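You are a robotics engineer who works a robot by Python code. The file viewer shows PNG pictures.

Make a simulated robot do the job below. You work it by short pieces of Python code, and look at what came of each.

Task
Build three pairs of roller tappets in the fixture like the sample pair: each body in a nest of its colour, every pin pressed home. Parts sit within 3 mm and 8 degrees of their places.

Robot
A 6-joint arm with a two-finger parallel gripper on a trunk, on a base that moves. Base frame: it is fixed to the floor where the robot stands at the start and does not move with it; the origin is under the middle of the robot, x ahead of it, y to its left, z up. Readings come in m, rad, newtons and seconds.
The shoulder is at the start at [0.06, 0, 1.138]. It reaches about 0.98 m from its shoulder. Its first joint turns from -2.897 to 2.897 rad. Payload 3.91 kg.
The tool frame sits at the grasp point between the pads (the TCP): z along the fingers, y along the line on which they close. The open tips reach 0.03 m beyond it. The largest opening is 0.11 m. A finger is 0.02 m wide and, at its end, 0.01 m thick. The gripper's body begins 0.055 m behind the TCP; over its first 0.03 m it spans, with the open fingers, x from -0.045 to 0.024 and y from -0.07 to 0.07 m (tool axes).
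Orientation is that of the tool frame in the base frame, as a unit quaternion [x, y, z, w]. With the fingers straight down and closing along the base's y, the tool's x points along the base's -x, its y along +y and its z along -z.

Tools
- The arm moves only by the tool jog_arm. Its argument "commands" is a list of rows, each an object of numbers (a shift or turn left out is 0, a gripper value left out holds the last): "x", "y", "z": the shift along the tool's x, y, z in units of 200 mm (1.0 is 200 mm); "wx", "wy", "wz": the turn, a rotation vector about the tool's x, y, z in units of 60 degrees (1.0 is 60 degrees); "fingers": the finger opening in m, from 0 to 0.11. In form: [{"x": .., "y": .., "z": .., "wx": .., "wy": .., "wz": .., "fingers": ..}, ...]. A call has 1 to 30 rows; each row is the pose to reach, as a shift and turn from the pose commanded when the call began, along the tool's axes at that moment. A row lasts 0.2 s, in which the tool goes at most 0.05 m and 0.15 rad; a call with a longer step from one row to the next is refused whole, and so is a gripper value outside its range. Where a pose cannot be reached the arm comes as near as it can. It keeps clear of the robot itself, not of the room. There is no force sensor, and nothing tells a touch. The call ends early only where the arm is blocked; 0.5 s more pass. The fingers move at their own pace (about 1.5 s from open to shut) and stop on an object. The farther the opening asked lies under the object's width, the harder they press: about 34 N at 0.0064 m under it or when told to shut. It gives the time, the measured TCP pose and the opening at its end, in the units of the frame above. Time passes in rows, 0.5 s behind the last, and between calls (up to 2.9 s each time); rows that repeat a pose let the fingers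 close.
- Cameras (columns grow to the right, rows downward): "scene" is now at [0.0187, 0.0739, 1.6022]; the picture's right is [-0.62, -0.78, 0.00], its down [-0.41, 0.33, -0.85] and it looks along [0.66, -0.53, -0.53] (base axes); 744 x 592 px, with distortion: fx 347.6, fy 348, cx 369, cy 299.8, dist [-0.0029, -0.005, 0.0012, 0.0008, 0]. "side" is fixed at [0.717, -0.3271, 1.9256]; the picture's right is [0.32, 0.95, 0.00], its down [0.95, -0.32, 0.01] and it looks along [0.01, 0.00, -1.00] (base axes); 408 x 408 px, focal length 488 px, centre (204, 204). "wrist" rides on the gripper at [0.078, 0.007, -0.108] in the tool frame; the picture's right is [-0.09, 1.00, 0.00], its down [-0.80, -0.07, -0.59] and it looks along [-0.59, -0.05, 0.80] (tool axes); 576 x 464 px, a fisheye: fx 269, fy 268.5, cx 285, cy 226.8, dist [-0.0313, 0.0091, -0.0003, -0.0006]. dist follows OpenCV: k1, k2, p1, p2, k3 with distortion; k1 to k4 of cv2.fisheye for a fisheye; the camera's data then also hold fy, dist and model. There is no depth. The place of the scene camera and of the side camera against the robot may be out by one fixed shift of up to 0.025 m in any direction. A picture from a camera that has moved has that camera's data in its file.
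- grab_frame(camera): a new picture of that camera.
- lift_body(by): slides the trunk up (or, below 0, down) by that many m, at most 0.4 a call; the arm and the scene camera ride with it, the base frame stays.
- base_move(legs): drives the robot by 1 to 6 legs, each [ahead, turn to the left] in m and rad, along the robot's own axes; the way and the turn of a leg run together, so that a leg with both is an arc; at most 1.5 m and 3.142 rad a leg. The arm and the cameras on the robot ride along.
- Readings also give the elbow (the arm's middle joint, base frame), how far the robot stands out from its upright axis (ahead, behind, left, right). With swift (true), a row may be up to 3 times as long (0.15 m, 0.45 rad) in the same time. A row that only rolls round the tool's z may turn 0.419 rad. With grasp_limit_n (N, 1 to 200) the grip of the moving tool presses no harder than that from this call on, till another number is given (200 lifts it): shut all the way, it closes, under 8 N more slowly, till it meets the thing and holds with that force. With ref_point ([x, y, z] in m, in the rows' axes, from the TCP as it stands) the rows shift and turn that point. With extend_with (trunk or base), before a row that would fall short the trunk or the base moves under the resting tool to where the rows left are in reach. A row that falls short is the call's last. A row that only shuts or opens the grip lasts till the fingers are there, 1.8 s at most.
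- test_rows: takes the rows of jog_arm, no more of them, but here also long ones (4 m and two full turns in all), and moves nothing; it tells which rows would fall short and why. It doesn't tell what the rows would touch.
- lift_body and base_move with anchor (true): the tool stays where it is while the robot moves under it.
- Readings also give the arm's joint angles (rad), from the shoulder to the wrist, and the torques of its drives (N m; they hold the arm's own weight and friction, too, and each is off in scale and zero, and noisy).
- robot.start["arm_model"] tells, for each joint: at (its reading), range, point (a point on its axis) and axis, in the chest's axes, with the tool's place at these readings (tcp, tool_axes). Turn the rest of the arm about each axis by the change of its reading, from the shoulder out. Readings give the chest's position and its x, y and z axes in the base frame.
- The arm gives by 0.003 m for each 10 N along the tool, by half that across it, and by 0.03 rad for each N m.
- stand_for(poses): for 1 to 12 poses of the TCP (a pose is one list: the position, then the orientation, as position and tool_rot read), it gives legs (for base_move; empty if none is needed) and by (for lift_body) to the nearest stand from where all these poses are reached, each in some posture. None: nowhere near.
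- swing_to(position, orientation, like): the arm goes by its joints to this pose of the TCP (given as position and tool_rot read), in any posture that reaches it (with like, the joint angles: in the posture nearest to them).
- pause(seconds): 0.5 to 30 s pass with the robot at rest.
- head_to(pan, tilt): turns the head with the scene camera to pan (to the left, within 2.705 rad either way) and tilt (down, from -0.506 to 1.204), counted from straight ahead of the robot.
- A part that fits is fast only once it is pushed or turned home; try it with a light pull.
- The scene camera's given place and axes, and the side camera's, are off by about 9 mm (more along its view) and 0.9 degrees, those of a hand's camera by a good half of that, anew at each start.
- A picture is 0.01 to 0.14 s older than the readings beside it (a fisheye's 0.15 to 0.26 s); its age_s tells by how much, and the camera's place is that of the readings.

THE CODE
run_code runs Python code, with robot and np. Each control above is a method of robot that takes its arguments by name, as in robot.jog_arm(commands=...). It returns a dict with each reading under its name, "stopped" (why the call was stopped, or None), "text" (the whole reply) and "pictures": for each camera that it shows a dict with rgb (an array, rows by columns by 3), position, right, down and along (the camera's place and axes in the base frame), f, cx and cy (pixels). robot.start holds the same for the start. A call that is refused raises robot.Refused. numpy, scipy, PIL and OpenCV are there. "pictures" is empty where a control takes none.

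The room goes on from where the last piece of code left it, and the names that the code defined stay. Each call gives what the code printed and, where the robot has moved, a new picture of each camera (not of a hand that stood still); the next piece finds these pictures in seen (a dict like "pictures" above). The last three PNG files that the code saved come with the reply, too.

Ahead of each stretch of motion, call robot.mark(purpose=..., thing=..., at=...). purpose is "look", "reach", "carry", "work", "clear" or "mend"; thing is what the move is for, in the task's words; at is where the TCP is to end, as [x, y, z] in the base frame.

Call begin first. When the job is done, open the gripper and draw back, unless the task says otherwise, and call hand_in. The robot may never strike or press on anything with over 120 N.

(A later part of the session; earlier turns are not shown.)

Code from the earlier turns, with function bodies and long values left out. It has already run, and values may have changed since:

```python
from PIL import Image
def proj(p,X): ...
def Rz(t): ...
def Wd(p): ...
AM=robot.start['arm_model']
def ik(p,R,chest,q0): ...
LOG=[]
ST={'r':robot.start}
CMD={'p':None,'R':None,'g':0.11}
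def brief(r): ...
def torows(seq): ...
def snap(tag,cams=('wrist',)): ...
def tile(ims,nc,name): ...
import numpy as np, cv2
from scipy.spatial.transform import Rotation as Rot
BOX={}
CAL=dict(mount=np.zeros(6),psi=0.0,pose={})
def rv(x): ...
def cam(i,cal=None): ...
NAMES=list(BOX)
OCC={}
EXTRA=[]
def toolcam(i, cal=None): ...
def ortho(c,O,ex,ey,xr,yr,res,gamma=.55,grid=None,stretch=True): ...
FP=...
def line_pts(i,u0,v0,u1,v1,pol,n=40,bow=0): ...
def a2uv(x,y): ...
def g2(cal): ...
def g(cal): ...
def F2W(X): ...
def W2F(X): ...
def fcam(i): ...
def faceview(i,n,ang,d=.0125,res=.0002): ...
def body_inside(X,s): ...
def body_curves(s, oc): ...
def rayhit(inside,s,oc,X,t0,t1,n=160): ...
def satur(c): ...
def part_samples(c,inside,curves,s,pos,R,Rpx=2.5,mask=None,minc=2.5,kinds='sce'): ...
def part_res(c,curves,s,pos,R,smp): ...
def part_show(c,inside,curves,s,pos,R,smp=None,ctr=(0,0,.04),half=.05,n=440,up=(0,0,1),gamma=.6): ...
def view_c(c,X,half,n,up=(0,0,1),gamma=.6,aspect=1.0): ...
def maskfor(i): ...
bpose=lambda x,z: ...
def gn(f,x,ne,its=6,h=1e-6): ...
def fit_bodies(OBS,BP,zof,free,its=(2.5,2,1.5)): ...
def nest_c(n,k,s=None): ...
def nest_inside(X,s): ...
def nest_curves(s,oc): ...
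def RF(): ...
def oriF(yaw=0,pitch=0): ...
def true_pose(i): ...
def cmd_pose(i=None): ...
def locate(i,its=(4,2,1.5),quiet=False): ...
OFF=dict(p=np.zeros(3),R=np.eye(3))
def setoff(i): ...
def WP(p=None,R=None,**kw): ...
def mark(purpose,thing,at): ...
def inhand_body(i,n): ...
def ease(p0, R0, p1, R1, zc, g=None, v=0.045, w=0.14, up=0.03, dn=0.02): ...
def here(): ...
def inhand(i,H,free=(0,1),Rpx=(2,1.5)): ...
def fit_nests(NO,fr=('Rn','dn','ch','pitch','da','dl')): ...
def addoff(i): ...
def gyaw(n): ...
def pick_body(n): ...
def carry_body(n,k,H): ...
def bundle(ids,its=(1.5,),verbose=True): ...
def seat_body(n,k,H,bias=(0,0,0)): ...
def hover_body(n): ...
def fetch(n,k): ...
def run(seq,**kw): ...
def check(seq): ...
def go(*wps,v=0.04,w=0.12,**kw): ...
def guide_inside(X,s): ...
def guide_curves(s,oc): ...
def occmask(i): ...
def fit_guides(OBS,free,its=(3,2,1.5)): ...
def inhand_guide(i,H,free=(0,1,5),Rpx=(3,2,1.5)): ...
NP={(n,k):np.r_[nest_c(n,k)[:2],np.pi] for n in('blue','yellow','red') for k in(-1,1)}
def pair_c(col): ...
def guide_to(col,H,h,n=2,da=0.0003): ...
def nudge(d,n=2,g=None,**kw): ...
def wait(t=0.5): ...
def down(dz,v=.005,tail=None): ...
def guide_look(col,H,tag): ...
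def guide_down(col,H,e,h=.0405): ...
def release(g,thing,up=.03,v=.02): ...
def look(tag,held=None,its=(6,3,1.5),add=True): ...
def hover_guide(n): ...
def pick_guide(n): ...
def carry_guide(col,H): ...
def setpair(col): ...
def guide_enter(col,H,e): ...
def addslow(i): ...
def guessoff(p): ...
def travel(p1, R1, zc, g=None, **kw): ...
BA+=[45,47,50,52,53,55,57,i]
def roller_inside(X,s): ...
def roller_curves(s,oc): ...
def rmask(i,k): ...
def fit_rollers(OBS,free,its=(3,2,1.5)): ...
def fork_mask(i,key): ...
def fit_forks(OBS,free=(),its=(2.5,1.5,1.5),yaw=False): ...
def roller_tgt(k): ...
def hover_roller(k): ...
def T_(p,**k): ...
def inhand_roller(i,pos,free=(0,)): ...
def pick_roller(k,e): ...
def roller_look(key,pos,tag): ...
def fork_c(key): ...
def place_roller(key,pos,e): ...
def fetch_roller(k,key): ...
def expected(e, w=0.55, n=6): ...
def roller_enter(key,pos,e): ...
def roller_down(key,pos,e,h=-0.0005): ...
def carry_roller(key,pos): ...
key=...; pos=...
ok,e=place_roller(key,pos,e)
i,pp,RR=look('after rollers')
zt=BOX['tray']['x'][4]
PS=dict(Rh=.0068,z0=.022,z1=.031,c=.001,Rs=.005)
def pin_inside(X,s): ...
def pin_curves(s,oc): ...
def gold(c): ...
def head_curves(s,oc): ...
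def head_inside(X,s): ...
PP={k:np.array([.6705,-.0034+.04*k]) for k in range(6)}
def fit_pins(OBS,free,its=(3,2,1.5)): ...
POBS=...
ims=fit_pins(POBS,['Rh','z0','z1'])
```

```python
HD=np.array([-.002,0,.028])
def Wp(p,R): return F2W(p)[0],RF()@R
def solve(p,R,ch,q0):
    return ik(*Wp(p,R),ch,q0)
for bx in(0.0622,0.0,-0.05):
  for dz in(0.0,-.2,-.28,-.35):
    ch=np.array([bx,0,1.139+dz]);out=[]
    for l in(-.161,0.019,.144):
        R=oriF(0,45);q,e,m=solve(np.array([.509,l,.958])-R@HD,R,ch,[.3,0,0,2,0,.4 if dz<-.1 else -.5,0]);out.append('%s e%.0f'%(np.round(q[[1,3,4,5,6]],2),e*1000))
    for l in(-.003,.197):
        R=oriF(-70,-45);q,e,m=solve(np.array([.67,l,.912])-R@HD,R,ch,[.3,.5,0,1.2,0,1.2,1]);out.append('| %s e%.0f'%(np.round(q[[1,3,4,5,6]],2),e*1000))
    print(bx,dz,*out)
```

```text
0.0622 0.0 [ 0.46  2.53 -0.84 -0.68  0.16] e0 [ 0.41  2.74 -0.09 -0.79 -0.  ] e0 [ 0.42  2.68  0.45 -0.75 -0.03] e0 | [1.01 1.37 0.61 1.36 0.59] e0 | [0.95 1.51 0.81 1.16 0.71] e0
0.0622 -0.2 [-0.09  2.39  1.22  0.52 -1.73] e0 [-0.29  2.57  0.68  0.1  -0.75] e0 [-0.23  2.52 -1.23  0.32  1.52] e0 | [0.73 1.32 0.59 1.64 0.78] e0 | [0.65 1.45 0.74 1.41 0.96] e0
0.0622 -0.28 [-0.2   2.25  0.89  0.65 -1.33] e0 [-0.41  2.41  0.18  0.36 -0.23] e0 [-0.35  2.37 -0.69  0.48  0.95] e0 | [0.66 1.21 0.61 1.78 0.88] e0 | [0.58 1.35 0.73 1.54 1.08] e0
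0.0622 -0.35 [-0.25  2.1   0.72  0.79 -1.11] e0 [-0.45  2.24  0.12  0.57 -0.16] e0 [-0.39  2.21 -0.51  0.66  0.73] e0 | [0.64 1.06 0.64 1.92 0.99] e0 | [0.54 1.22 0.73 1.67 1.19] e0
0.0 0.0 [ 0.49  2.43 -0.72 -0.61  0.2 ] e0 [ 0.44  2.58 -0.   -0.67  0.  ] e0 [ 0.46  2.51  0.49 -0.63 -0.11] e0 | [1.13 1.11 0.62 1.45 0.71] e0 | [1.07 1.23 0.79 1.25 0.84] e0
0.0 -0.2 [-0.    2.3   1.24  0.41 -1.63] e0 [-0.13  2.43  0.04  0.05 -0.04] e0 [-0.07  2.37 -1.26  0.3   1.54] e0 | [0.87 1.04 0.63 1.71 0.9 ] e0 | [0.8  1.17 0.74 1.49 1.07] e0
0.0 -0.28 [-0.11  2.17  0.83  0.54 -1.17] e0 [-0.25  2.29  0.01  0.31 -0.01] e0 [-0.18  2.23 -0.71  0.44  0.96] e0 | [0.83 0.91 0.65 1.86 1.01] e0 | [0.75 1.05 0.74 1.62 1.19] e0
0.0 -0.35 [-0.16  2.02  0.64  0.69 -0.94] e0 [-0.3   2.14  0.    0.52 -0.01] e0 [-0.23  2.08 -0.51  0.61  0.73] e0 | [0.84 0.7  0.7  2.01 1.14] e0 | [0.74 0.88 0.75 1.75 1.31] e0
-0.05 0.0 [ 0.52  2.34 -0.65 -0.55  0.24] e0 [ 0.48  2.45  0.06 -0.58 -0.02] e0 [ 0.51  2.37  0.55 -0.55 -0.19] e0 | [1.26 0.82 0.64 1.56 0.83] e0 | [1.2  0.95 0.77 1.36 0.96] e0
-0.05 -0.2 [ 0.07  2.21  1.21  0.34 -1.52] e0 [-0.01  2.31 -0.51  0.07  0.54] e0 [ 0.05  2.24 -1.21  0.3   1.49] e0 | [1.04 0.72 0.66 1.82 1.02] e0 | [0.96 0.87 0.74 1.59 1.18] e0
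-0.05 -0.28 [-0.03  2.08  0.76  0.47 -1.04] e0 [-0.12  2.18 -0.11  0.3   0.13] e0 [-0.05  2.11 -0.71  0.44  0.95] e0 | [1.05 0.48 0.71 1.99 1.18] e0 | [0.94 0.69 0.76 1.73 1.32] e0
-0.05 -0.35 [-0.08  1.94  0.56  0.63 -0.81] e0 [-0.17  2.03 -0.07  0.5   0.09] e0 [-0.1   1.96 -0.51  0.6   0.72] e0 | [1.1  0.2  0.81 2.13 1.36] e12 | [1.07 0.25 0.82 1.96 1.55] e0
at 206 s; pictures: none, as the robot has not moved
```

```python
# the tips were felt 3 mm beyond where the pictures put them: move that into the camera mount (all heights rise by 3 mm)
DZ=.003
CAL['mount']=CAL['mount']-np.r_[0,0,DZ,0,0,0]
for n in NAMES: BOX[n]['x'][4]+=DZ
for k in('side',4,7): CAL['pose'][k]=CAL['pose'][k]+np.r_[0,0,DZ,0,0,0]
up=np.array([0,0,DZ])
for d in [OCC]+[p['occ'] for p in LOG if 'occ' in p]:
    for n in d: d[n]=(d[n][0]+up,d[n][1]+up)
for p in LOG:
    if p.get('held') is not None: p['held']=(p['held'][0]-up,p['held'][1]-up)
TIP=.030
def gz(cal): return np.array([(cal['mount'][2]-.0008)/.001])
def gy(cal):
    r=np.array([(proj(toolcam(i,cal),X)[0]-uv)[0] for i,X,uv in FP]);return np.array([r[:4].mean(),r[4:6].mean()])/.4
EXTRA[:]=[gz,gy,g2]
Es=bundle(BA,(1.5,),False);zt=BOX['tray']['x'][4];zf=BOX['fix']['x'][4];print(gy(CAL))
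ims=fit_pins(POBS,['Rh','z0','z1'],(1.5,))
PS['Rh']=.0062
# sample: pin heads and front ears
RPIN=np.array([[0,0,-1.],[0,1,0],[1,0,0]]).T@np.diag([-1,1,-1.])  # pin z (tip->head) along -a
RPIN=np.array([[0,0,-1.],[0,1,0],[1,0,0]])
print(RPIN@[0,0,1],np.linalg.det(RPIN))
def fit_head(ids,pos,R,free=(0,1,2),its=(4,2,1.5)):
    cs={i:fcam(i) for i in ids};gs={i:dict(c,rgb=gold(c)) for i,c in cs.items()};pos=np.array(pos,float);free=list(free)
    for R_ in its:
        sm=[part_samples(gs[i],head_inside,head_curves,PS,pos,R,R_,maskfor(i),5) for i in ids];ne=sum(len(s[0]) for s in sm)
        def f(x):
            d=np.zeros(3);d[free]=x;return np.r_[np.concatenate([part_res(cs[i],head_curves,PS,pos+d,R,q)/.25 for i,q in zip(ids,sm)]),x/.005]
        x,sd=gn(f,np.zeros(len(free)),ne);pos[free]+=x
    return pos,sd,[part_show(cs[i],pin_inside,pin_curves,PS,pos,R,q,(0,0,.02),.025,370,(1,0,0) if LOG[i]['cam']=='side' else (0,0,1)) for i,q in zip(ids,sm)]
sx=BOX['samp']['x'];sa=(sx[0]+sx[1])/2;sl=(sx[2]+sx[3])/2;allim=[]
for k in(-1,1):
    pos,sd,ims=fit_head([3,88,91,2,30],[sa+.0115,sl+k*.028,sx[4]+.064],RPIN);allim+=ims[:4]
    print('sample pin tip rel. plate centre',(pos-[sa,sl,sx[4]])*1000,sd*1000)
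tile(allim,4,'a.png')
for i in(55,36):
    c=cam(i);im=ortho(c,[0,0,0.0],[0,-1,0],[-1,0,0],(-1.0,1.0),(-.6,1.0),.003,grid=.1,gamma=.8)
    Image.fromarray(im).save('b.png' if i==55 else 'c.png')
```

```text
mount [  3.1385  -2.0774   0.8303 -13.0733   1.0777   9.515 ] sd [0.158  0.1456 0.9568 0.3743 0.5194 0.7041] psi 0.05821337583478325
fix [ 0.5154  0.5852 -0.2131  0.1965  0.8983] [0.2 0.1 0.2 0.2 1. ]
blue [ 0.5243  0.576  -0.1871 -0.0797  0.9223] [0.2 0.1 0.2 0.1 1. ]
yellow [ 0.5244  0.5761 -0.0621  0.0453  0.9223] [0.2 0.1 0.1 0.1 1. ]
red [0.5244 0.5761 0.0629 0.1703 0.9223] [0.2 0.1 0.2 0.2 1. ]
tray [ 0.6403  0.8754 -0.284   0.2268  0.8878] [0.1 0.2 0.2 0.2 1. ]
strip [ 0.6562  0.6845 -0.0234  0.2168  0.8999] [0.1 0.1 0.1 0.2 1. ]
[-0.3396 -1.4837]
{'Rh': 6.16, 'z0': 22.59, 'z1': 31.6, 'c': 1.0, 'Rs': 5.0}
0 [ 0.6704 -0.0034] [0.0264 0.0272]
1 [0.6704 0.0368] [0.0268 0.0264]
2 [0.6705 0.0767] [0.0299 0.0303]
3 [0.6704 0.1168] [0.0265 0.0282]
5 [0.6704 0.1967] [0.0396 0.0335]
4 [0.6705 0.1569] [0.0311 0.0317]
[-1.  0.  0.] 1.0
sample pin tip rel. plate centre [ 13.0167 -28.0904  63.9329] [0.0579 0.0772 0.088 ]
sample pin tip rel. plate centre [12.5953 27.8532 64.1937] [0.0563 0.0542 0.0774]
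at 206 s; pictures: a.png, b.png, c.png
```

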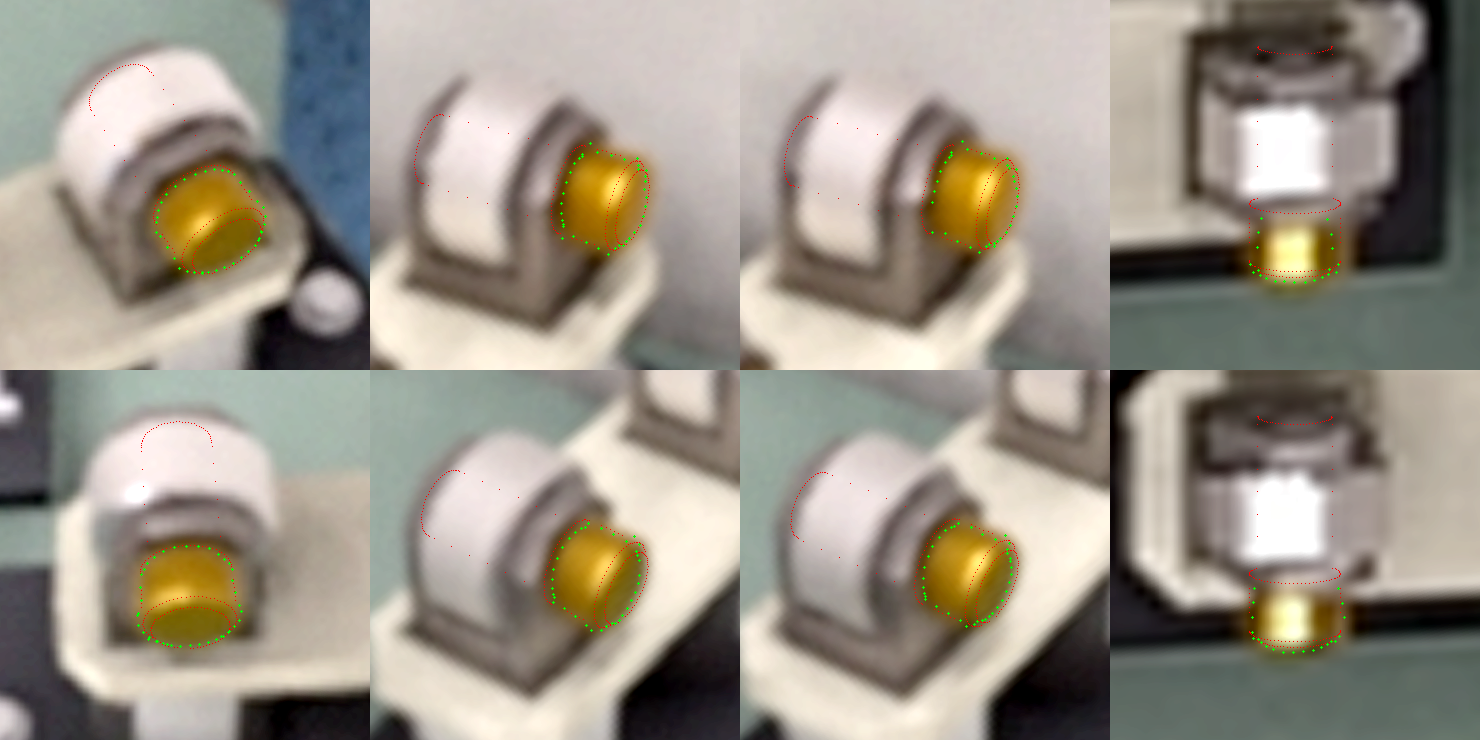

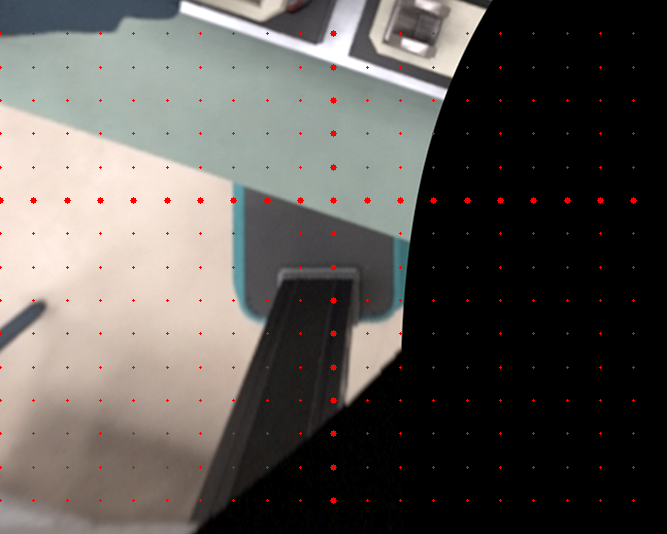

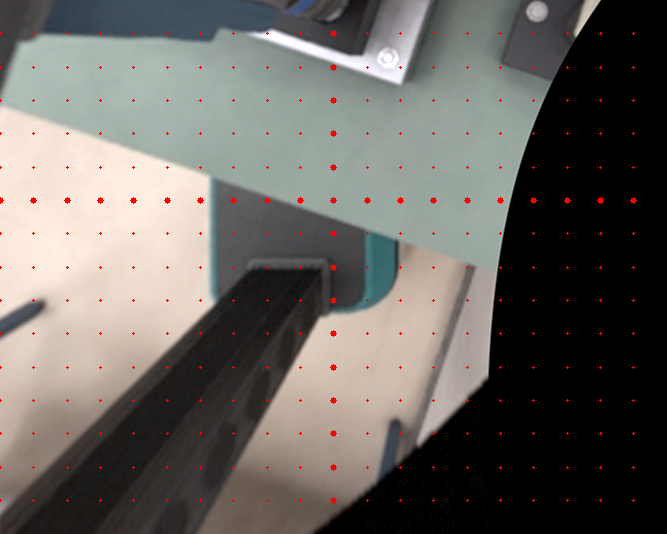

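```python
pc,Rc=cmd_pose();mark('clear','roller',pc+[0,0,.04])
go(T_(pc+[0,0,.04],v=.025),dict(g=.024))
ch0=np.array([.0622,-.0005]);
mark('reach','pin',[.67,-.003,.93])
r=robot.base_move(legs=[[-0.117,0]]);ST['r']=r;print(r['text'])
ax=np.array(r['chest axes']);dh=np.arctan2(ax[0][1],ax[0][0])+.0001;ch1=np.array(r['chest position'])[:2]
CMD['p']=np.r_[ch1,0]+Rz(dh)@(CMD['p']-np.r_[ch0,0]);CMD['R']=Rz(dh)@CMD['R'];brief(r)
i,pp,RR=look('after step back')
```

```text
t 207.7 tcp(T) [ 0.5529 -0.16    1.0452] err mm [ 1.5  0.4 -4.2] rot err deg [-0.02  0.1  -0.31] grip 0.0233 stopped None q [0.752, 0.41, 0.0, 1.96, -0.003, 0.773, -0.428] tq [-0.26, -24.93, 0.18, -6.49, 0.13, -0.03, -0.05]
time: 209.5
position: [0.3558, -0.3278, 1.044]
tool_rot: [0.16, 0.987, 0.0, -0.002]
grip_width: 0.0233
joint angles: [0.752, 0.41, 0.0, 1.96, -0.003, 0.773, -0.428]
joint torques: [-0.17, -24.71, 0.02, -6.74, 0.08, 0.12, 0.0]
elbow: [0.1449, -0.1309, 1.492]
trunk travel left (down, up): [-0.563, 0.047]
robot x, y, heading: [-0.0529, 0.0028, 0.001]
stands out: [0.47, 0.26, 0.263, 0.389]
chest position: [-0.0538, -0.0007, 1.1385]
chest axes: [[1.0, 0.0001, -0.0004], [-0.0001, 1.0, 0.0], [0.0004, 0.0, 1.0]]
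head pan, tilt: [-0.674, 0.555]
t 209.5 tcp(T) [ 0.4419 -0.1968  1.044 ] err mm [ 0.4  0.7 -5.4] rot err deg [-0.02  0.1  -0.3 ] grip 0.0233 stopped None q [0.752, 0.41, 0.0, 1.96, -0.003, 0.773, -0.428] tq [-0.17, -24.71, 0.02, -6.74, 0.08, 0.12, 0.0]
pic 92 after step back wrist
loc 92 n 113 med 0.12 tcp [ 0.4436 -0.1954  1.0449] true-cmd mm [ 2.25  1.93 -4.44] deg [-0.04 -0.01  0.02] true-read [ 1.2  0.2  0.1 -1.4 -0.1 -3.8] sd [0.35 0.3  0.38]
at 210 s; pictures: scene, wrist, side
```

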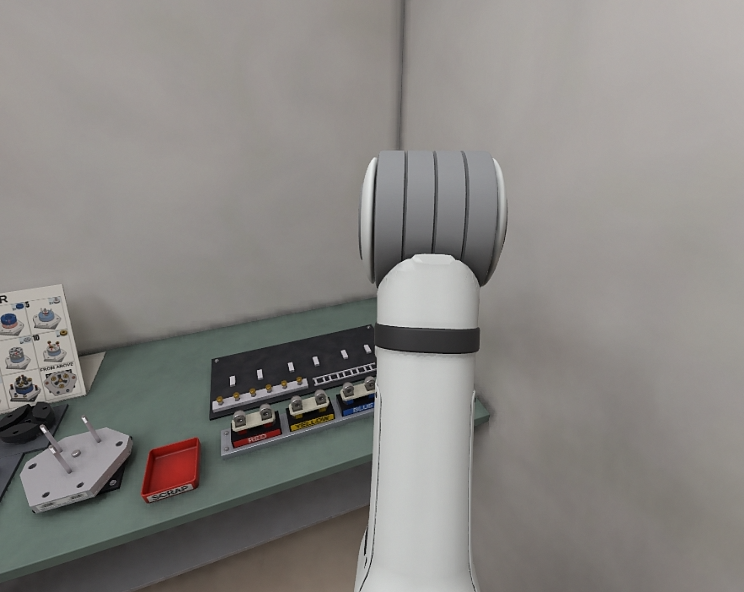

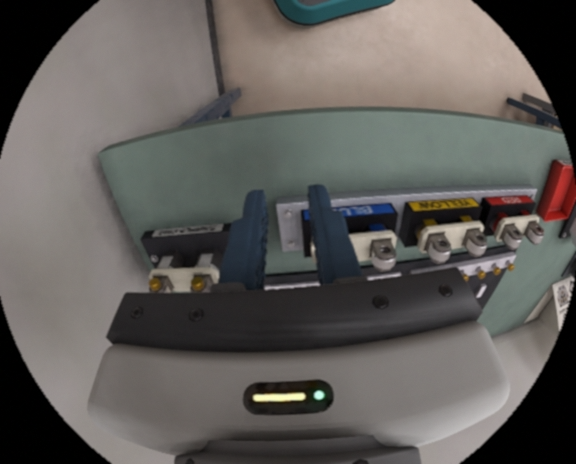

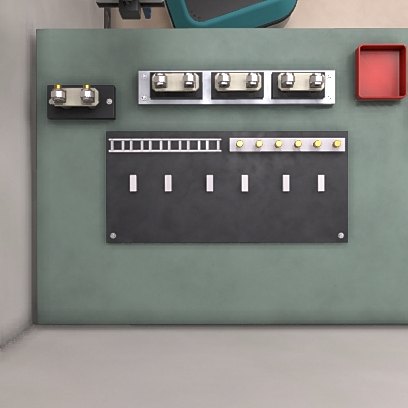

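```python
import inspect
ps=snap('state',('scene','side','wrist'))
for k in ps: Image.fromarray(ps[k]['rgb']).resize((ps[k]['rgb'].shape[1]*2,ps[k]['rgb'].shape[0]*2),Image.BICUBIC).save(k+'.png')
print(ST['r']['text'])
print(AM)
```

```text
pic 93 state scene
pic 94 state side
pic 95 state wrist
time: 210.0
position: [0.3559, -0.3278, 1.0441]
tool_rot: [0.16, 0.987, 0.0, -0.002]
grip_width: 0.0233
joint angles: [0.752, 0.41, 0.0, 1.96, -0.003, 0.773, -0.428]
joint torques: [-0.17, -24.82, 0.02, -6.52, 0.14, 0.01, -0.04]
elbow: [0.1449, -0.1309, 1.492]
trunk travel left (down, up): [-0.563, 0.047]
robot x, y, heading: [-0.0525, 0.0028, 0.001]
stands out: [0.47, 0.26, 0.263, 0.389]
chest position: [-0.0537, -0.0006, 1.1385]
chest axes: [[1.0, 0.0001, 0.0], [-0.0001, 1.0, 0.0], [0.0, 0.0, 1.0]]
head pan, tilt: [-0.674, 0.555]
{'at': [1.15471, 0.1028, 0.0, 1.81968, -0.00017, 1.21894, -1.15454], 'range': [[-2.86234, 2.86234], [-1.46608, 2.05949], [0.0, 0.0], [0.03491, 2.56563], [-2.86234, 2.86234], [-2.00713, 2.00713], [-3.00197, 3.00197]], 'point': [[0.06, 0.0, -0.1598], [0.06, 0.0, 0.0002], [0.065, -0.0112, 0.1195], [0.0918, -0.0719, 0.3942], [0.142, -0.1855, 0.3889], [0.2374, -0.4016, 0.3022], [0.2374, -0.4016, 0.2322]], 'axis': [[0.0, 0.0, -1.0], [0.9147, 0.4042, 0.0], [0.0, 0.0, 0.0], [0.9147, 0.4042, 0.0], [0.3794, -0.8587, -0.3445], [0.9147, 0.4042, -0.0001], [-0.0001, -0.0002, -1.0]], 'slides': [False, False, False, False, False, False, False], 'tcp': [0.2374, -0.4016, 0.0972], 'tool_axes': [[-1.0, 0.0001, 0.0001], [0.0001, 1.0, -0.0002], [-0.0001, -0.0002, -1.0]]}
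at 210 s; pictures: scene.png, side.png, wrist.png
```

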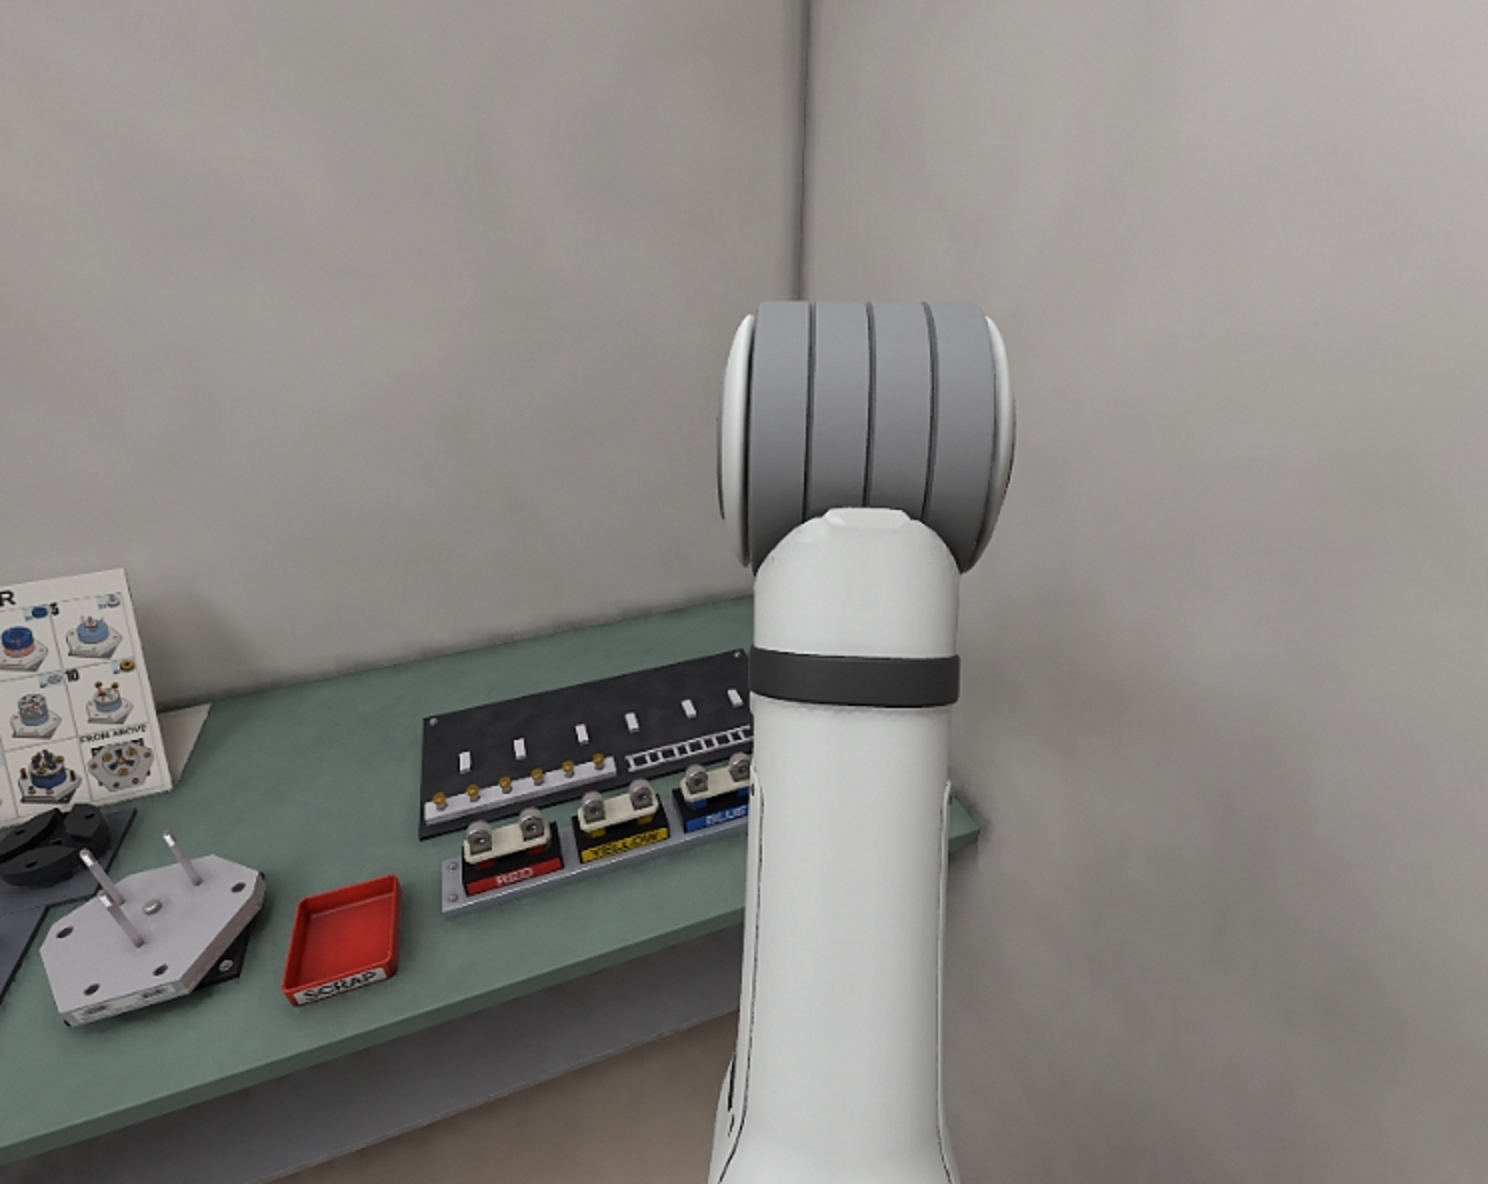

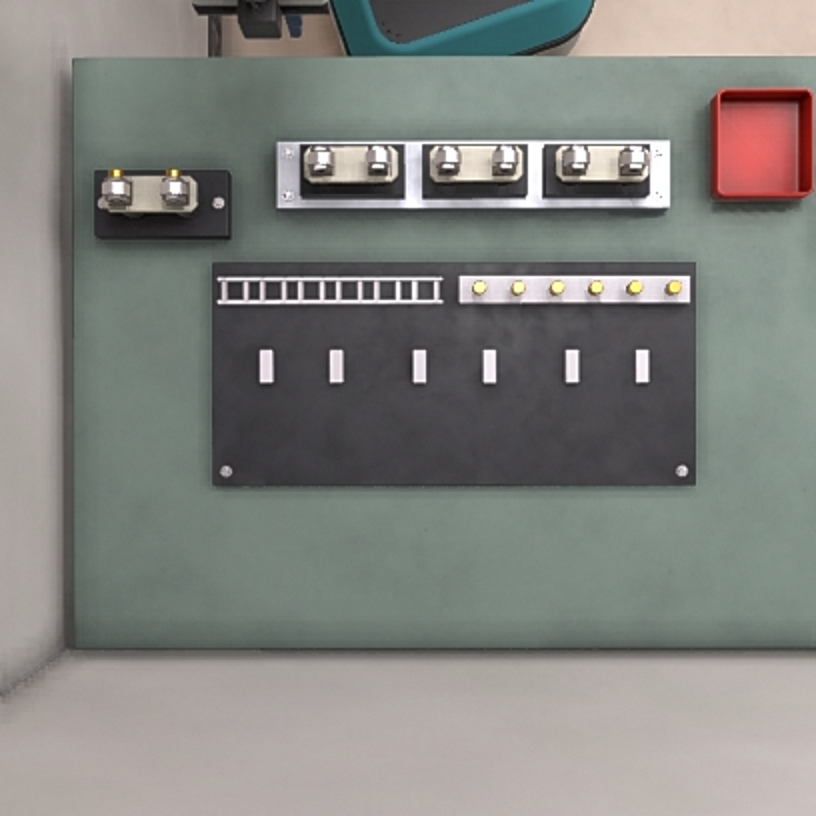

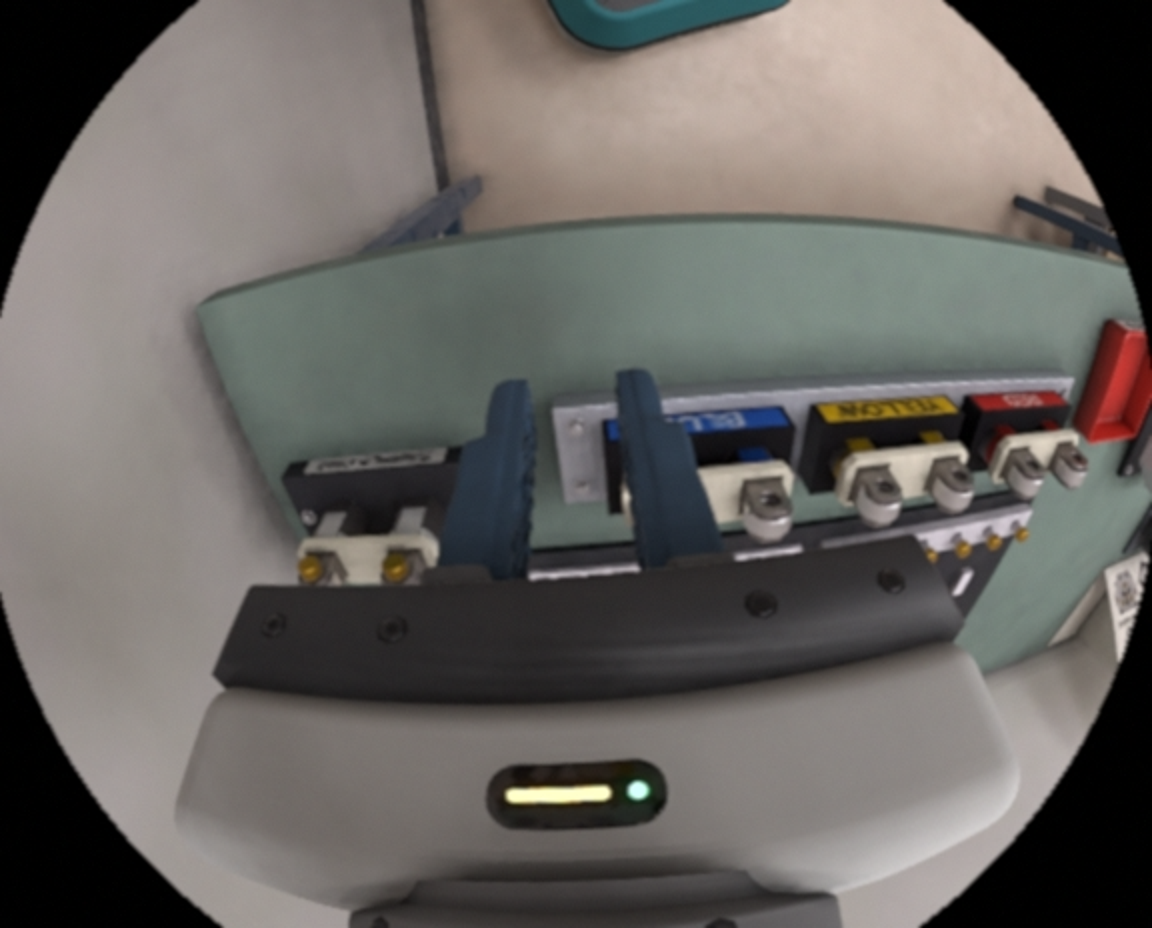

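```python
HD=np.array([-.007,0,.027]);HC=(PS['z0']+PS['z1'])/2;ZH=zf+.063
RP=oriF(-70,-45);RI=oriF(0,45)
def hand_pts(g,pin=False):
    def bx(lo,hi,st=.01):
        ax=[np.linspace(a,b,max(2,int(np.ceil((b-a)/st))+1)) for a,b in zip(lo,hi)];return np.stack(np.meshgrid(*ax),-1).reshape(-1,3)
    d={'fing':np.vstack([bx((-.01,g/2,0),(.01,g/2+.011,.03),.005),bx((-.012,g/2,-.055),(.012,g/2+.022,0))]),
       'body':np.vstack([bx((-.045,-.07,-.085),(.024,.07,-.055)),bx((-.055,-.078,-.15),(.045,.078,-.085),.015),bx((-.055,-.06,-.26),(.055,.06,-.15),.02)]),
       'cam':bx((.04,-.03,-.145),(.105,.04,-.09),.015)}
    d['fing']=np.vstack([d['fing'],d['fing']*[1,-1,1]])
    if pin: d['pin']=HD+np.outer(np.linspace(0,.027,6),[-.7071,0,.7071])
    return d
OBST={'table':((.42,-.46,.84),(1.05,1.2,.881)),'tray':((.64,-.29,.88),(.88,.23,zt)),'strip':((.656,-.285,.88),(.6845,.217,.90)),'keys':((.73,-.25,.88),(.78,.2,.90)),
      'blocks':((.52,-.19,.88),(.58,.175,.9223)),'guides':((.533,-.185,.9),(.569,.168,zf+.048)),'forks':((.5375,-.173,.9),(.5635,.156,zf+.075)),
      'sample':((.55,-.41,.88),(.62,-.26,.97)),'wall':((-1,-.6,0),(2,-.46,2))}
def clear(poses,pin=False,skip=()):
    out={}
    for j,(p,R,g) in enumerate(poses):
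        for k,X in hand_pts(g,pin).items():
            Y=X@R.T+p
            for n,(lo,hi) in OBST.items():
                if n in skip: continue
                d=np.linalg.norm(np.maximum(0,np.maximum(np.array(lo)-Y,Y-np.array(hi))),axis=1).min()
                if d<out.get((k,n),(.03,0))[0]: out[(k,n)]=(d,j)
    return {k:(round(v[0]*1000),v[1]) for k,v in out.items()}
def toF(seq): return [(W2F(p)[0]+OFF['p'],OFF['R']@RF().T@R,g) for p,R,g in seq]
def toW(p,R):
    d=WP(p,R);return Wd(d['p']),d['R']
def joints(seq,q=None):
    q=np.array(ST['r']['joint angles']) if q is None else q;ch=np.array(ST['r']['chest position']);Q=[]
    for p,R,g in seq: q=ik(p,R,ch,q)[0];Q.append(q)
    return np.array(Q)
sm_=lambda x:(lambda y:y*y*(3-2*y))(np.clip(x,0,1))
def timed(P,Rs,g,v=.045,w=.14,slow0=.008,slow1=.004):
    # P: TCP positions, Rs: rotations on a fine grid (world); returns rows that keep the step limits and start and end gently
    ds=np.linalg.norm(np.diff(P,axis=0),axis=1);dr=(Rs[:-1].inv()*Rs[1:]).magnitude();dd=np.maximum(ds,dr*.2)
    D=np.r_[0,np.cumsum(dd)];dm=(D[1:]+D[:-1])/2
    dt=np.maximum.reduce([ds/v,dr/w,dd/(slow0+.9*dm),dd/(slow1+.8*(D[-1]-dm))])+1e-9
    T=np.r_[0,np.cumsum(dt)];n=int(np.ceil(T[-1]));u=np.interp(np.arange(1,n+1)/n*T[-1],T,np.arange(len(P)))
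    from scipy.spatial.transform import Slerp
    sl=Slerp(np.arange(len(P)),Rs);G=(lambda x:g) if not callable(g) else g
    return [(np.array([np.interp(x,np.arange(len(P)),P[:,k]) for k in range(3)]),sl(min(x,len(P)-1)).as_matrix(),G(x/(len(P)-1))) for x in u]
def spline(pts,n=120):
    from scipy.interpolate import PchipInterpolator
    pts=np.array(pts,float);d=np.r_[0,np.cumsum(np.linalg.norm(np.diff(pts,axis=0),axis=1))]
    return PchipInterpolator(d/d[-1],pts)(np.linspace(0,1,n))
def carc(pts,R1,g,turn=(.05,.9),**kw):
    # the head point HD runs along pts (true frame) while the hand turns the shortest way
    p0,R0=here();X=spline([p0+R0@HD]+list(pts));h=sm_((np.linspace(0,1,len(X))-turn[0])/(turn[1]-turn[0]));rvv=Rot.from_matrix(R0.T@R1).as_rotvec()
    W_=[toW(x-R0@rv(rvv*a)@HD,R0@rv(rvv*a)) for x,a in zip(X,h)]
    return timed(np.array([a for a,b in W_]),Rot.from_matrix([b for a,b in W_]),g,**kw)
head=lambda k:np.r_[PP[k],zt+HC]
OFF['p']=np.array([0.001,0,-.003]);OFF['R']=np.eye(3)
h0=head(0)
seq=carc([(.55,-.11,1.02),(.645,-.025,.99),h0+[0,0,.035],h0+[0,0,.02]],RP,.024,turn=(.02,.9))
print(len(seq),clear(toF(seq)));print(np.round(joints(seq),2))
print(robot.test_rows(commands=torows(seq))['text'][:600])
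print(clear([(h0-RP@HD,RP,.024)]),clear([(np.r_[.5396-.0045,NP[('blue',-1)][1],ZH]-RI@HD,RI,.013)]))
```

```text
15 {}
[[ 0.73  0.42  0.    1.94 -0.    0.79 -0.4 ]
 [ 0.68  0.46  0.    1.87  0.01  0.85 -0.31]
 [ 0.64  0.53  0.    1.75  0.05  0.97 -0.18]
 [ 0.62  0.59  0.    1.65  0.1   1.08 -0.07]
 [ 0.6   0.65  0.    1.55  0.15  1.19  0.04]
 [ 0.6   0.71  0.    1.46  0.2   1.28  0.14]
 [ 0.59  0.77  0.    1.37  0.26  1.37  0.25]
 [ 0.59  0.83  0.    1.28  0.33  1.44  0.36]
 [ 0.59  0.89  0.    1.2   0.4   1.5   0.48]
 [ 0.58  0.95  0.    1.12  0.47  1.55  0.6 ]
 [ 0.57  1.02  0.    1.03  0.55  1.58  0.72]
 [ 0.55  1.12  0.    0.91  0.63  1.6   0.84]
 [ 0.54  1.18  0.    0.84  0.64  1.6   0.86]
 [ 0.54  1.2   0.    0.84  0.64  1.59  0.86]
 [ 0.54  1.21  0.    0.83  0.64  1.58  0.85]]
every row is in reach
{('fing', 'table'): (30, 0), ('fing', 'tray'): (23, 0), ('fing', 'strip'): (11, 0)} {('fing', 'blocks'): (25, 0), ('fing', 'guides'): (6, 0), ('fing', 'forks'): (0, 0)}
at 210 s; pictures: scene, wrist, side
```

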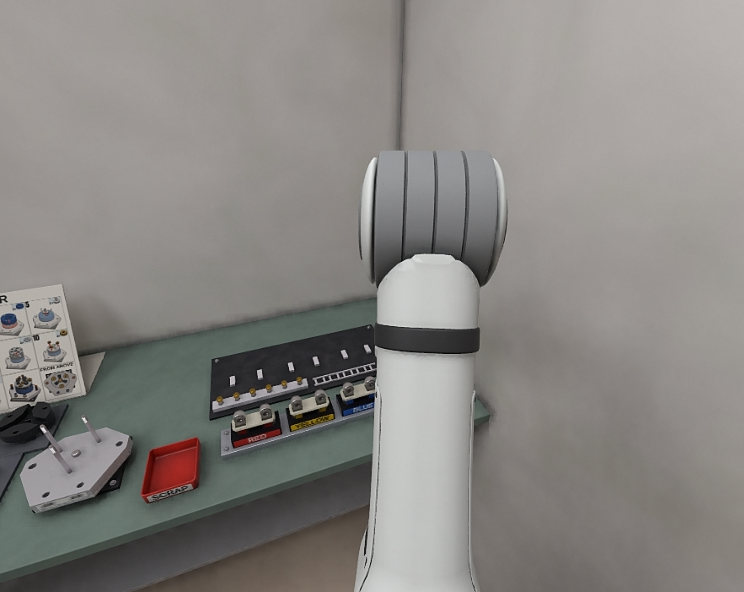

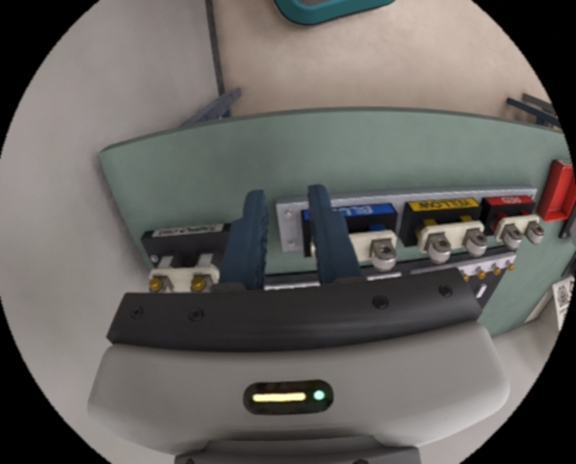

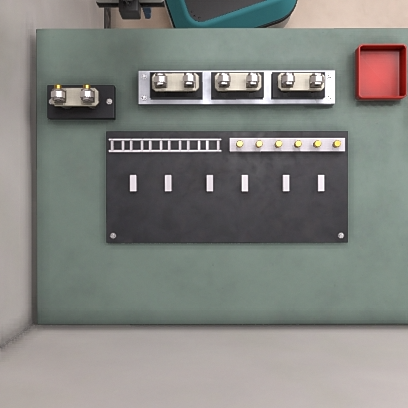

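```python
mark('reach','pin',h0-RP@HD)
run(seq)
i,pp,RR=look('pin0 above')
print('head point',pp+RR@HD,'target',h0)
ps=snap('pin0 above',('scene',))
c=fcam(i);pos,sd,ims=fit_head([i],np.r_[PP[0],zt],np.eye(3),free=(0,1));print(pos,sd)
Image.fromarray(LOG[i]['rgb']).resize((1152,928),Image.BICUBIC).save('w.png');tile(ims,1,'h.png')
```

```text
t 213.5 tcp(T) [ 0.6736 -0.0139  0.9587] err mm [-0.6  2.7 -3.2] rot err deg [-0.03  0.18 -0.27] grip 0.0233 stopped None q [0.536, 1.215, 0.0, 0.84, 0.644, 1.578, 0.843] tq [-0.01, -42.62, 0.05, -7.15, 0.63, 0.64, -0.08]
pic 96 pin0 above wrist
loc 96 n 424 med 0.09 tcp [ 0.6735 -0.0139  0.9583] true-cmd mm [-0.67  2.8  -3.65] deg [ 0.2  -0.07  0.16] true-read [-0.6  0.8  0.7  1.3 -2.1  0.1] sd [0.06 0.07 0.09]
head point [ 0.6687 -0.0005  0.9343] target [ 0.6704 -0.0034  0.9149]
pic 97 pin0 above scene
[ 0.6702 -0.0032  0.8878] [0.0001 0.0001]
at 214 s; pictures: scene, wrist, side, w.png, h.png
```

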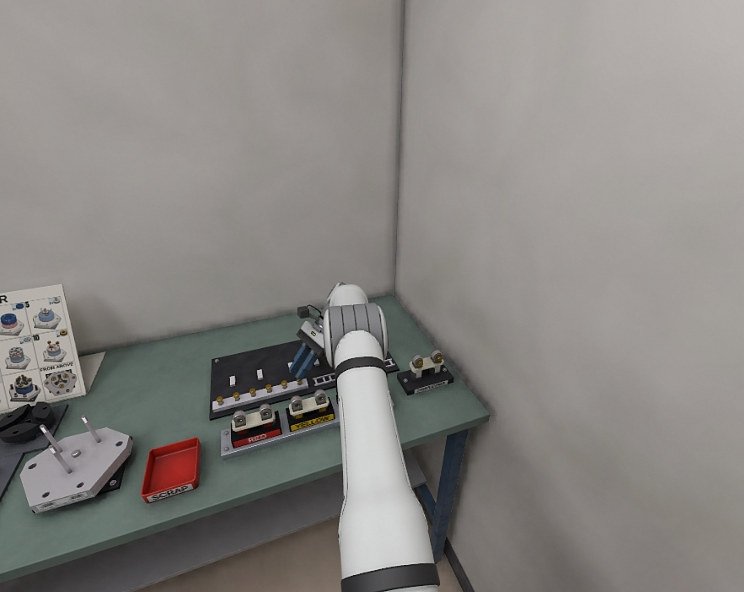

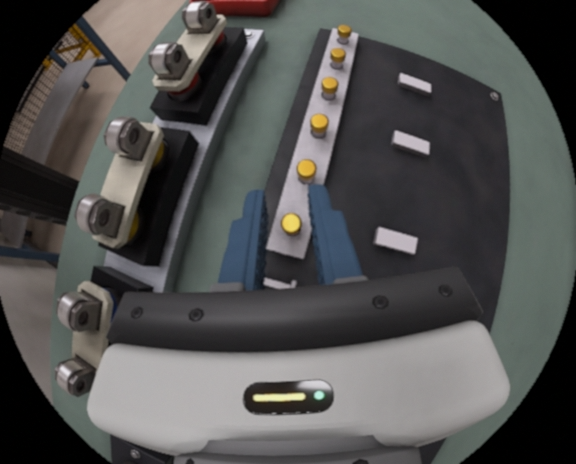

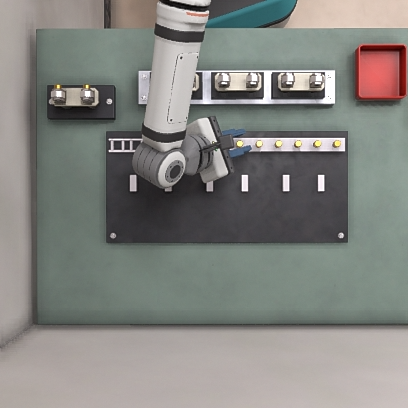

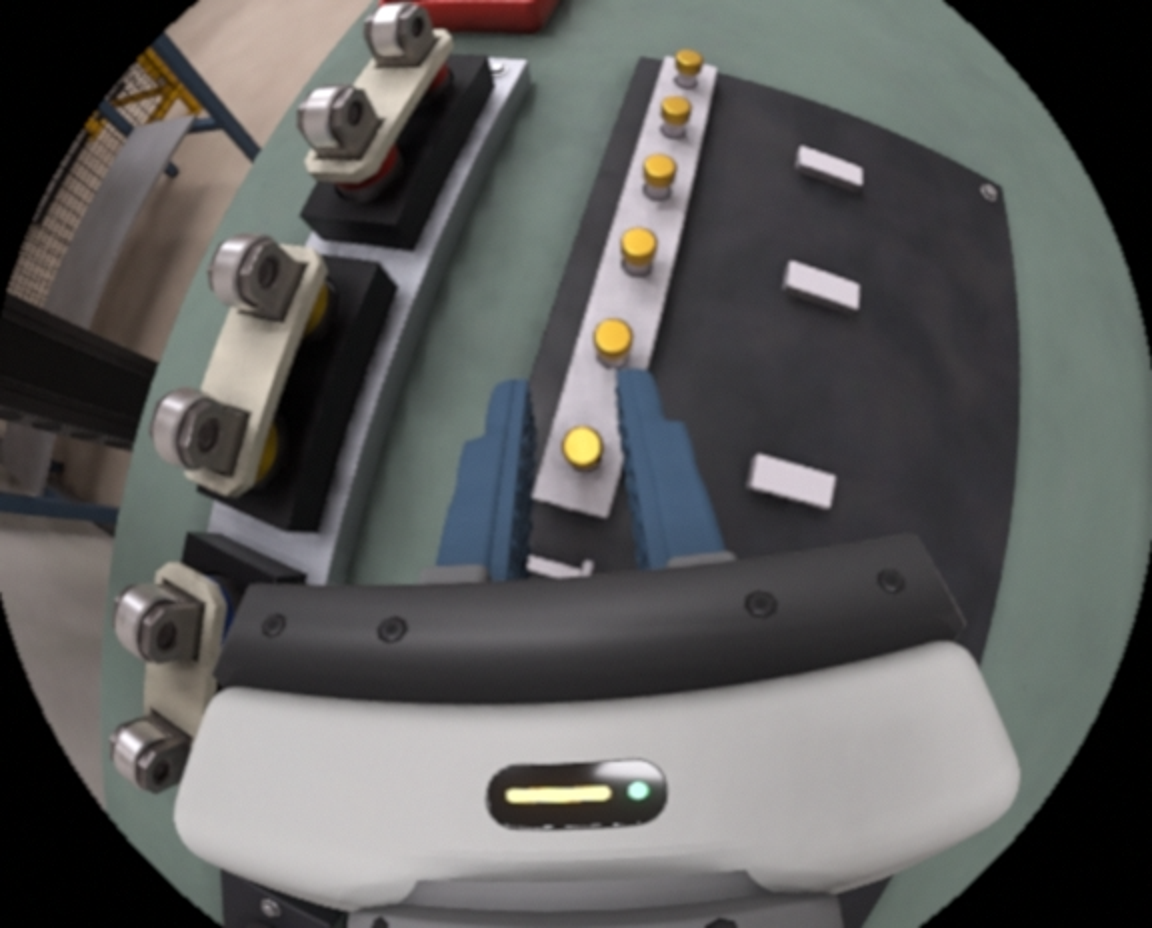

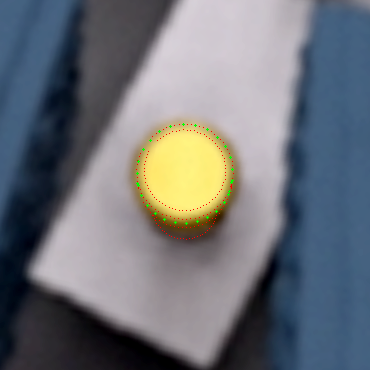

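```python
ps=snap('pin0 above',('side',));isd=len(LOG)-1;isc=isd-1
def fing_lines(g):
    L=[]
    for s in(-1,1):
        for y in(g/2,g/2+.01):
            L.append(np.array([(-.01,s*y,0),(-.01,s*y,.03),(.01,s*y,.03),(.01,s*y,0)]))
    return L
def show_fing(c,pp,RR,g,half=.04,n=600,up=(0,0,1)):
    v=view_c(c,pp+RR@[0,0,.015],half,n,up);im=v['rgb'].copy()
    for L in fing_lines(g):
        X=np.vstack([np.linspace(L[j],L[j+1],14) for j in range(3)])
        for u,w in proj(v,X@RR.T+pp): cv2.circle(im,(int(round(u)),int(round(w))),1,(255,0,0),-1)
    return np.vstack([im,v['rgb']])
try:
    locate(isc,(6,3,1.5),quiet=True)
except Exception as e: print(e)
print(CAL['pose'].get(isc))
tile([show_fing(fcam(96),pp,RR,.0233,n=480,up=(0,1,0)),show_fing(fcam(isd),pp,RR,.0233,n=480,up=(1,0,0)),show_fing(fcam(isc),pp,RR,.0233,n=480)],3,'f.png')
print(BA)
```

```text
pic 98 pin0 above side
[ 0.0011 -0.0016 -0.0001 -0.0145  0.0005 -0.0006]
[1, 2, 3, 4, 6, 7, 8, 11, 12, 13, 15, 16, 17, 19, 20, 22, 24, 25, 26, 28, 29, 32, 34, 35, 36, 45, 47, 50, 52, 53, 55, 57, 58, 59, 60, 61, 66, 68, 71, 73, 76, 78, 81, 83, 86, 88, 91]
at 214 s; pictures: f.png
```

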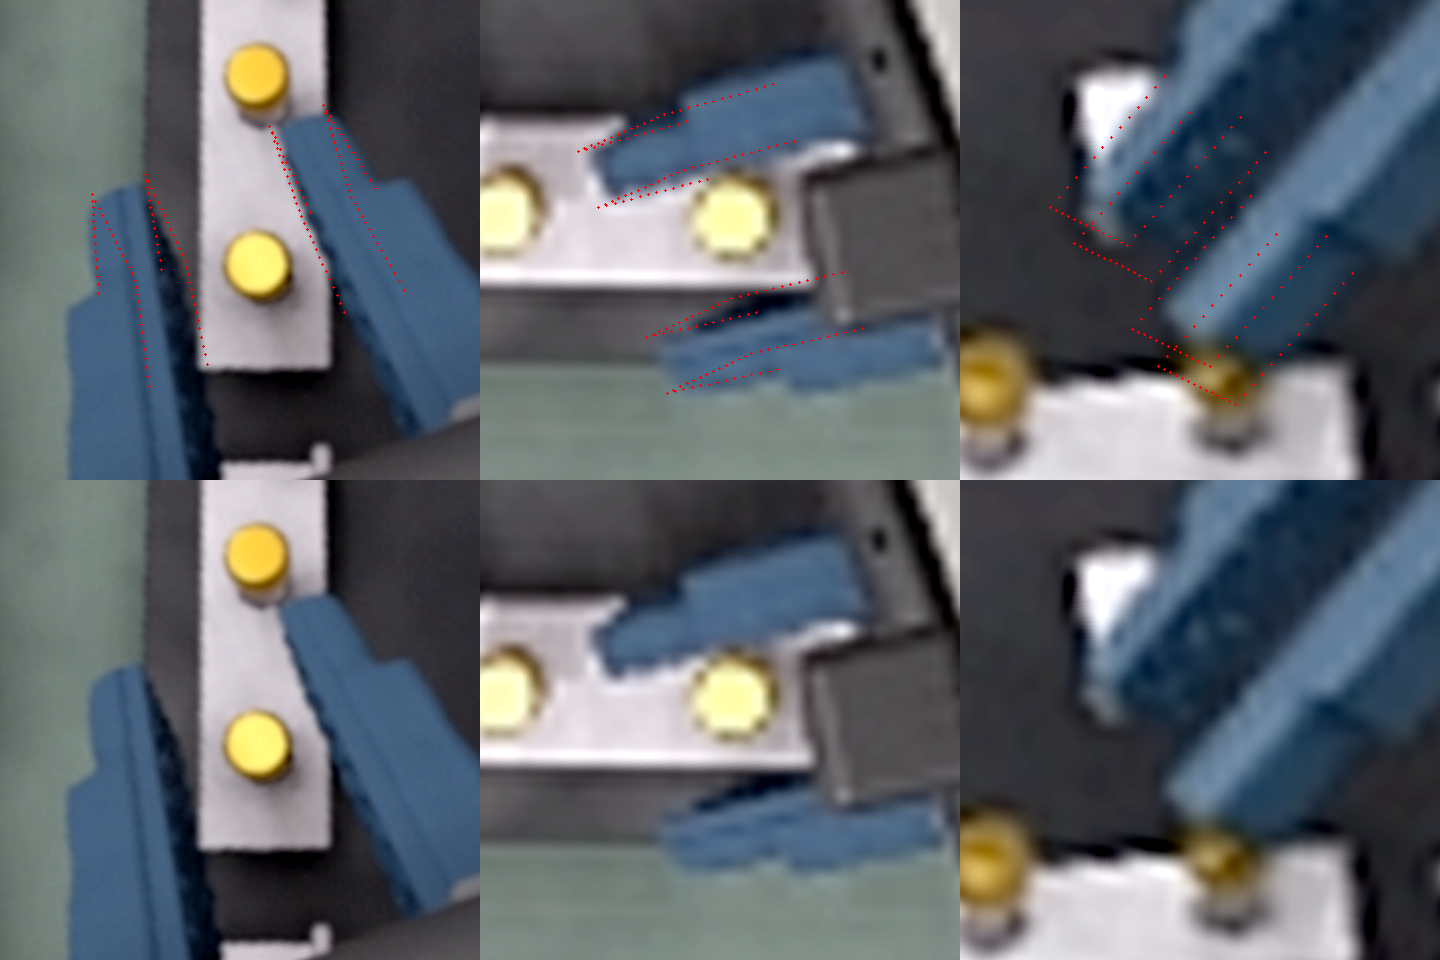

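```python
import copy,time
CAL0=copy.deepcopy(CAL);BOX0=copy.deepcopy(BOX)
print([ (g_.__name__) for g_ in EXTRA]);
t0=time.time();Es=bundle(BA+[92,96,97],verbose=False);print(time.time()-t0)
print('before',CAL0['mount']*1000,{n:BOX0[n]['x'] for n in('tray','strip','yellow')})
print('after',{n:BOX[n]['x'] for n in('tray','strip','yellow')})
pp,RR=true_pose(96);print(pp,CAL['pose'][96]*1000,CAL['pose'][92]*1000)
c=fcam(97);ims=[]
for y in(-.0217,-.0117,.0117):
    ims.append(ortho(c,pp+RR@[0,y,0],RR[:,0],RR[:,2],(-.025,.025),(-.02,.045),.0001,grid=.005))
tile(ims,3,'f.png');print(RR.T@(c['position']-pp))
```

```text
['gz', 'gy', 'g2']
mount [  3.1307  -2.0813   1.474  -13.0717   1.2596   9.4752] sd [0.1553 0.1416 0.676  0.3634 0.5058 0.6617] psi 0.06017381441283967
fix [ 0.5153  0.5851 -0.2132  0.1965  0.8976] [0.2 0.1 0.2 0.2 0.7]
blue [ 0.5243  0.576  -0.1871 -0.0797  0.9216] [0.1 0.1 0.2 0.1 0.7]
yellow [ 0.5243  0.5761 -0.0621  0.0453  0.9216] [0.1 0.1 0.1 0.1 0.7]
red [0.5244 0.5761 0.063  0.1704 0.9216] [0.1 0.1 0.1 0.2 0.7]
tray [ 0.6402  0.8755 -0.2841  0.2268  0.887 ] [0.1 0.2 0.2 0.2 0.7]
strip [ 0.6562  0.6846 -0.0234  0.2169  0.8991] [0.1 0.1 0.1 0.2 0.7]
18.70266556739807
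before [  3.1385  -2.0774   0.8303 -13.0733   1.0777   9.515 ] {'tray': array([ 0.6403,  0.8754, -0.284 ,  0.2268,  0.8878]), 'strip': array([ 0.6562,  0.6845, -0.0234,  0.2168,  0.8999]), 'yellow': array([ 0.5244,  0.5761, -0.0621,  0.0453,  0.9223])}
after {'tray': array([ 0.6402,  0.8755, -0.2841,  0.2268,  0.887 ]), 'strip': array([ 0.6562,  0.6846, -0.0234,  0.2169,  0.8991]), 'yellow': array([ 0.5243,  0.5761, -0.0621,  0.0453,  0.9216])}
[ 0.6737 -0.0143  0.9581] [-0.5178  0.3045  0.5126  0.7524 -1.7246  0.17  ] [ 0.9882  0.1458  0.1065 -1.3028 -0.6161 -3.7162]
[ 0.6524 -0.6419 -0.227 ]
at 214 s; pictures: f.png
```

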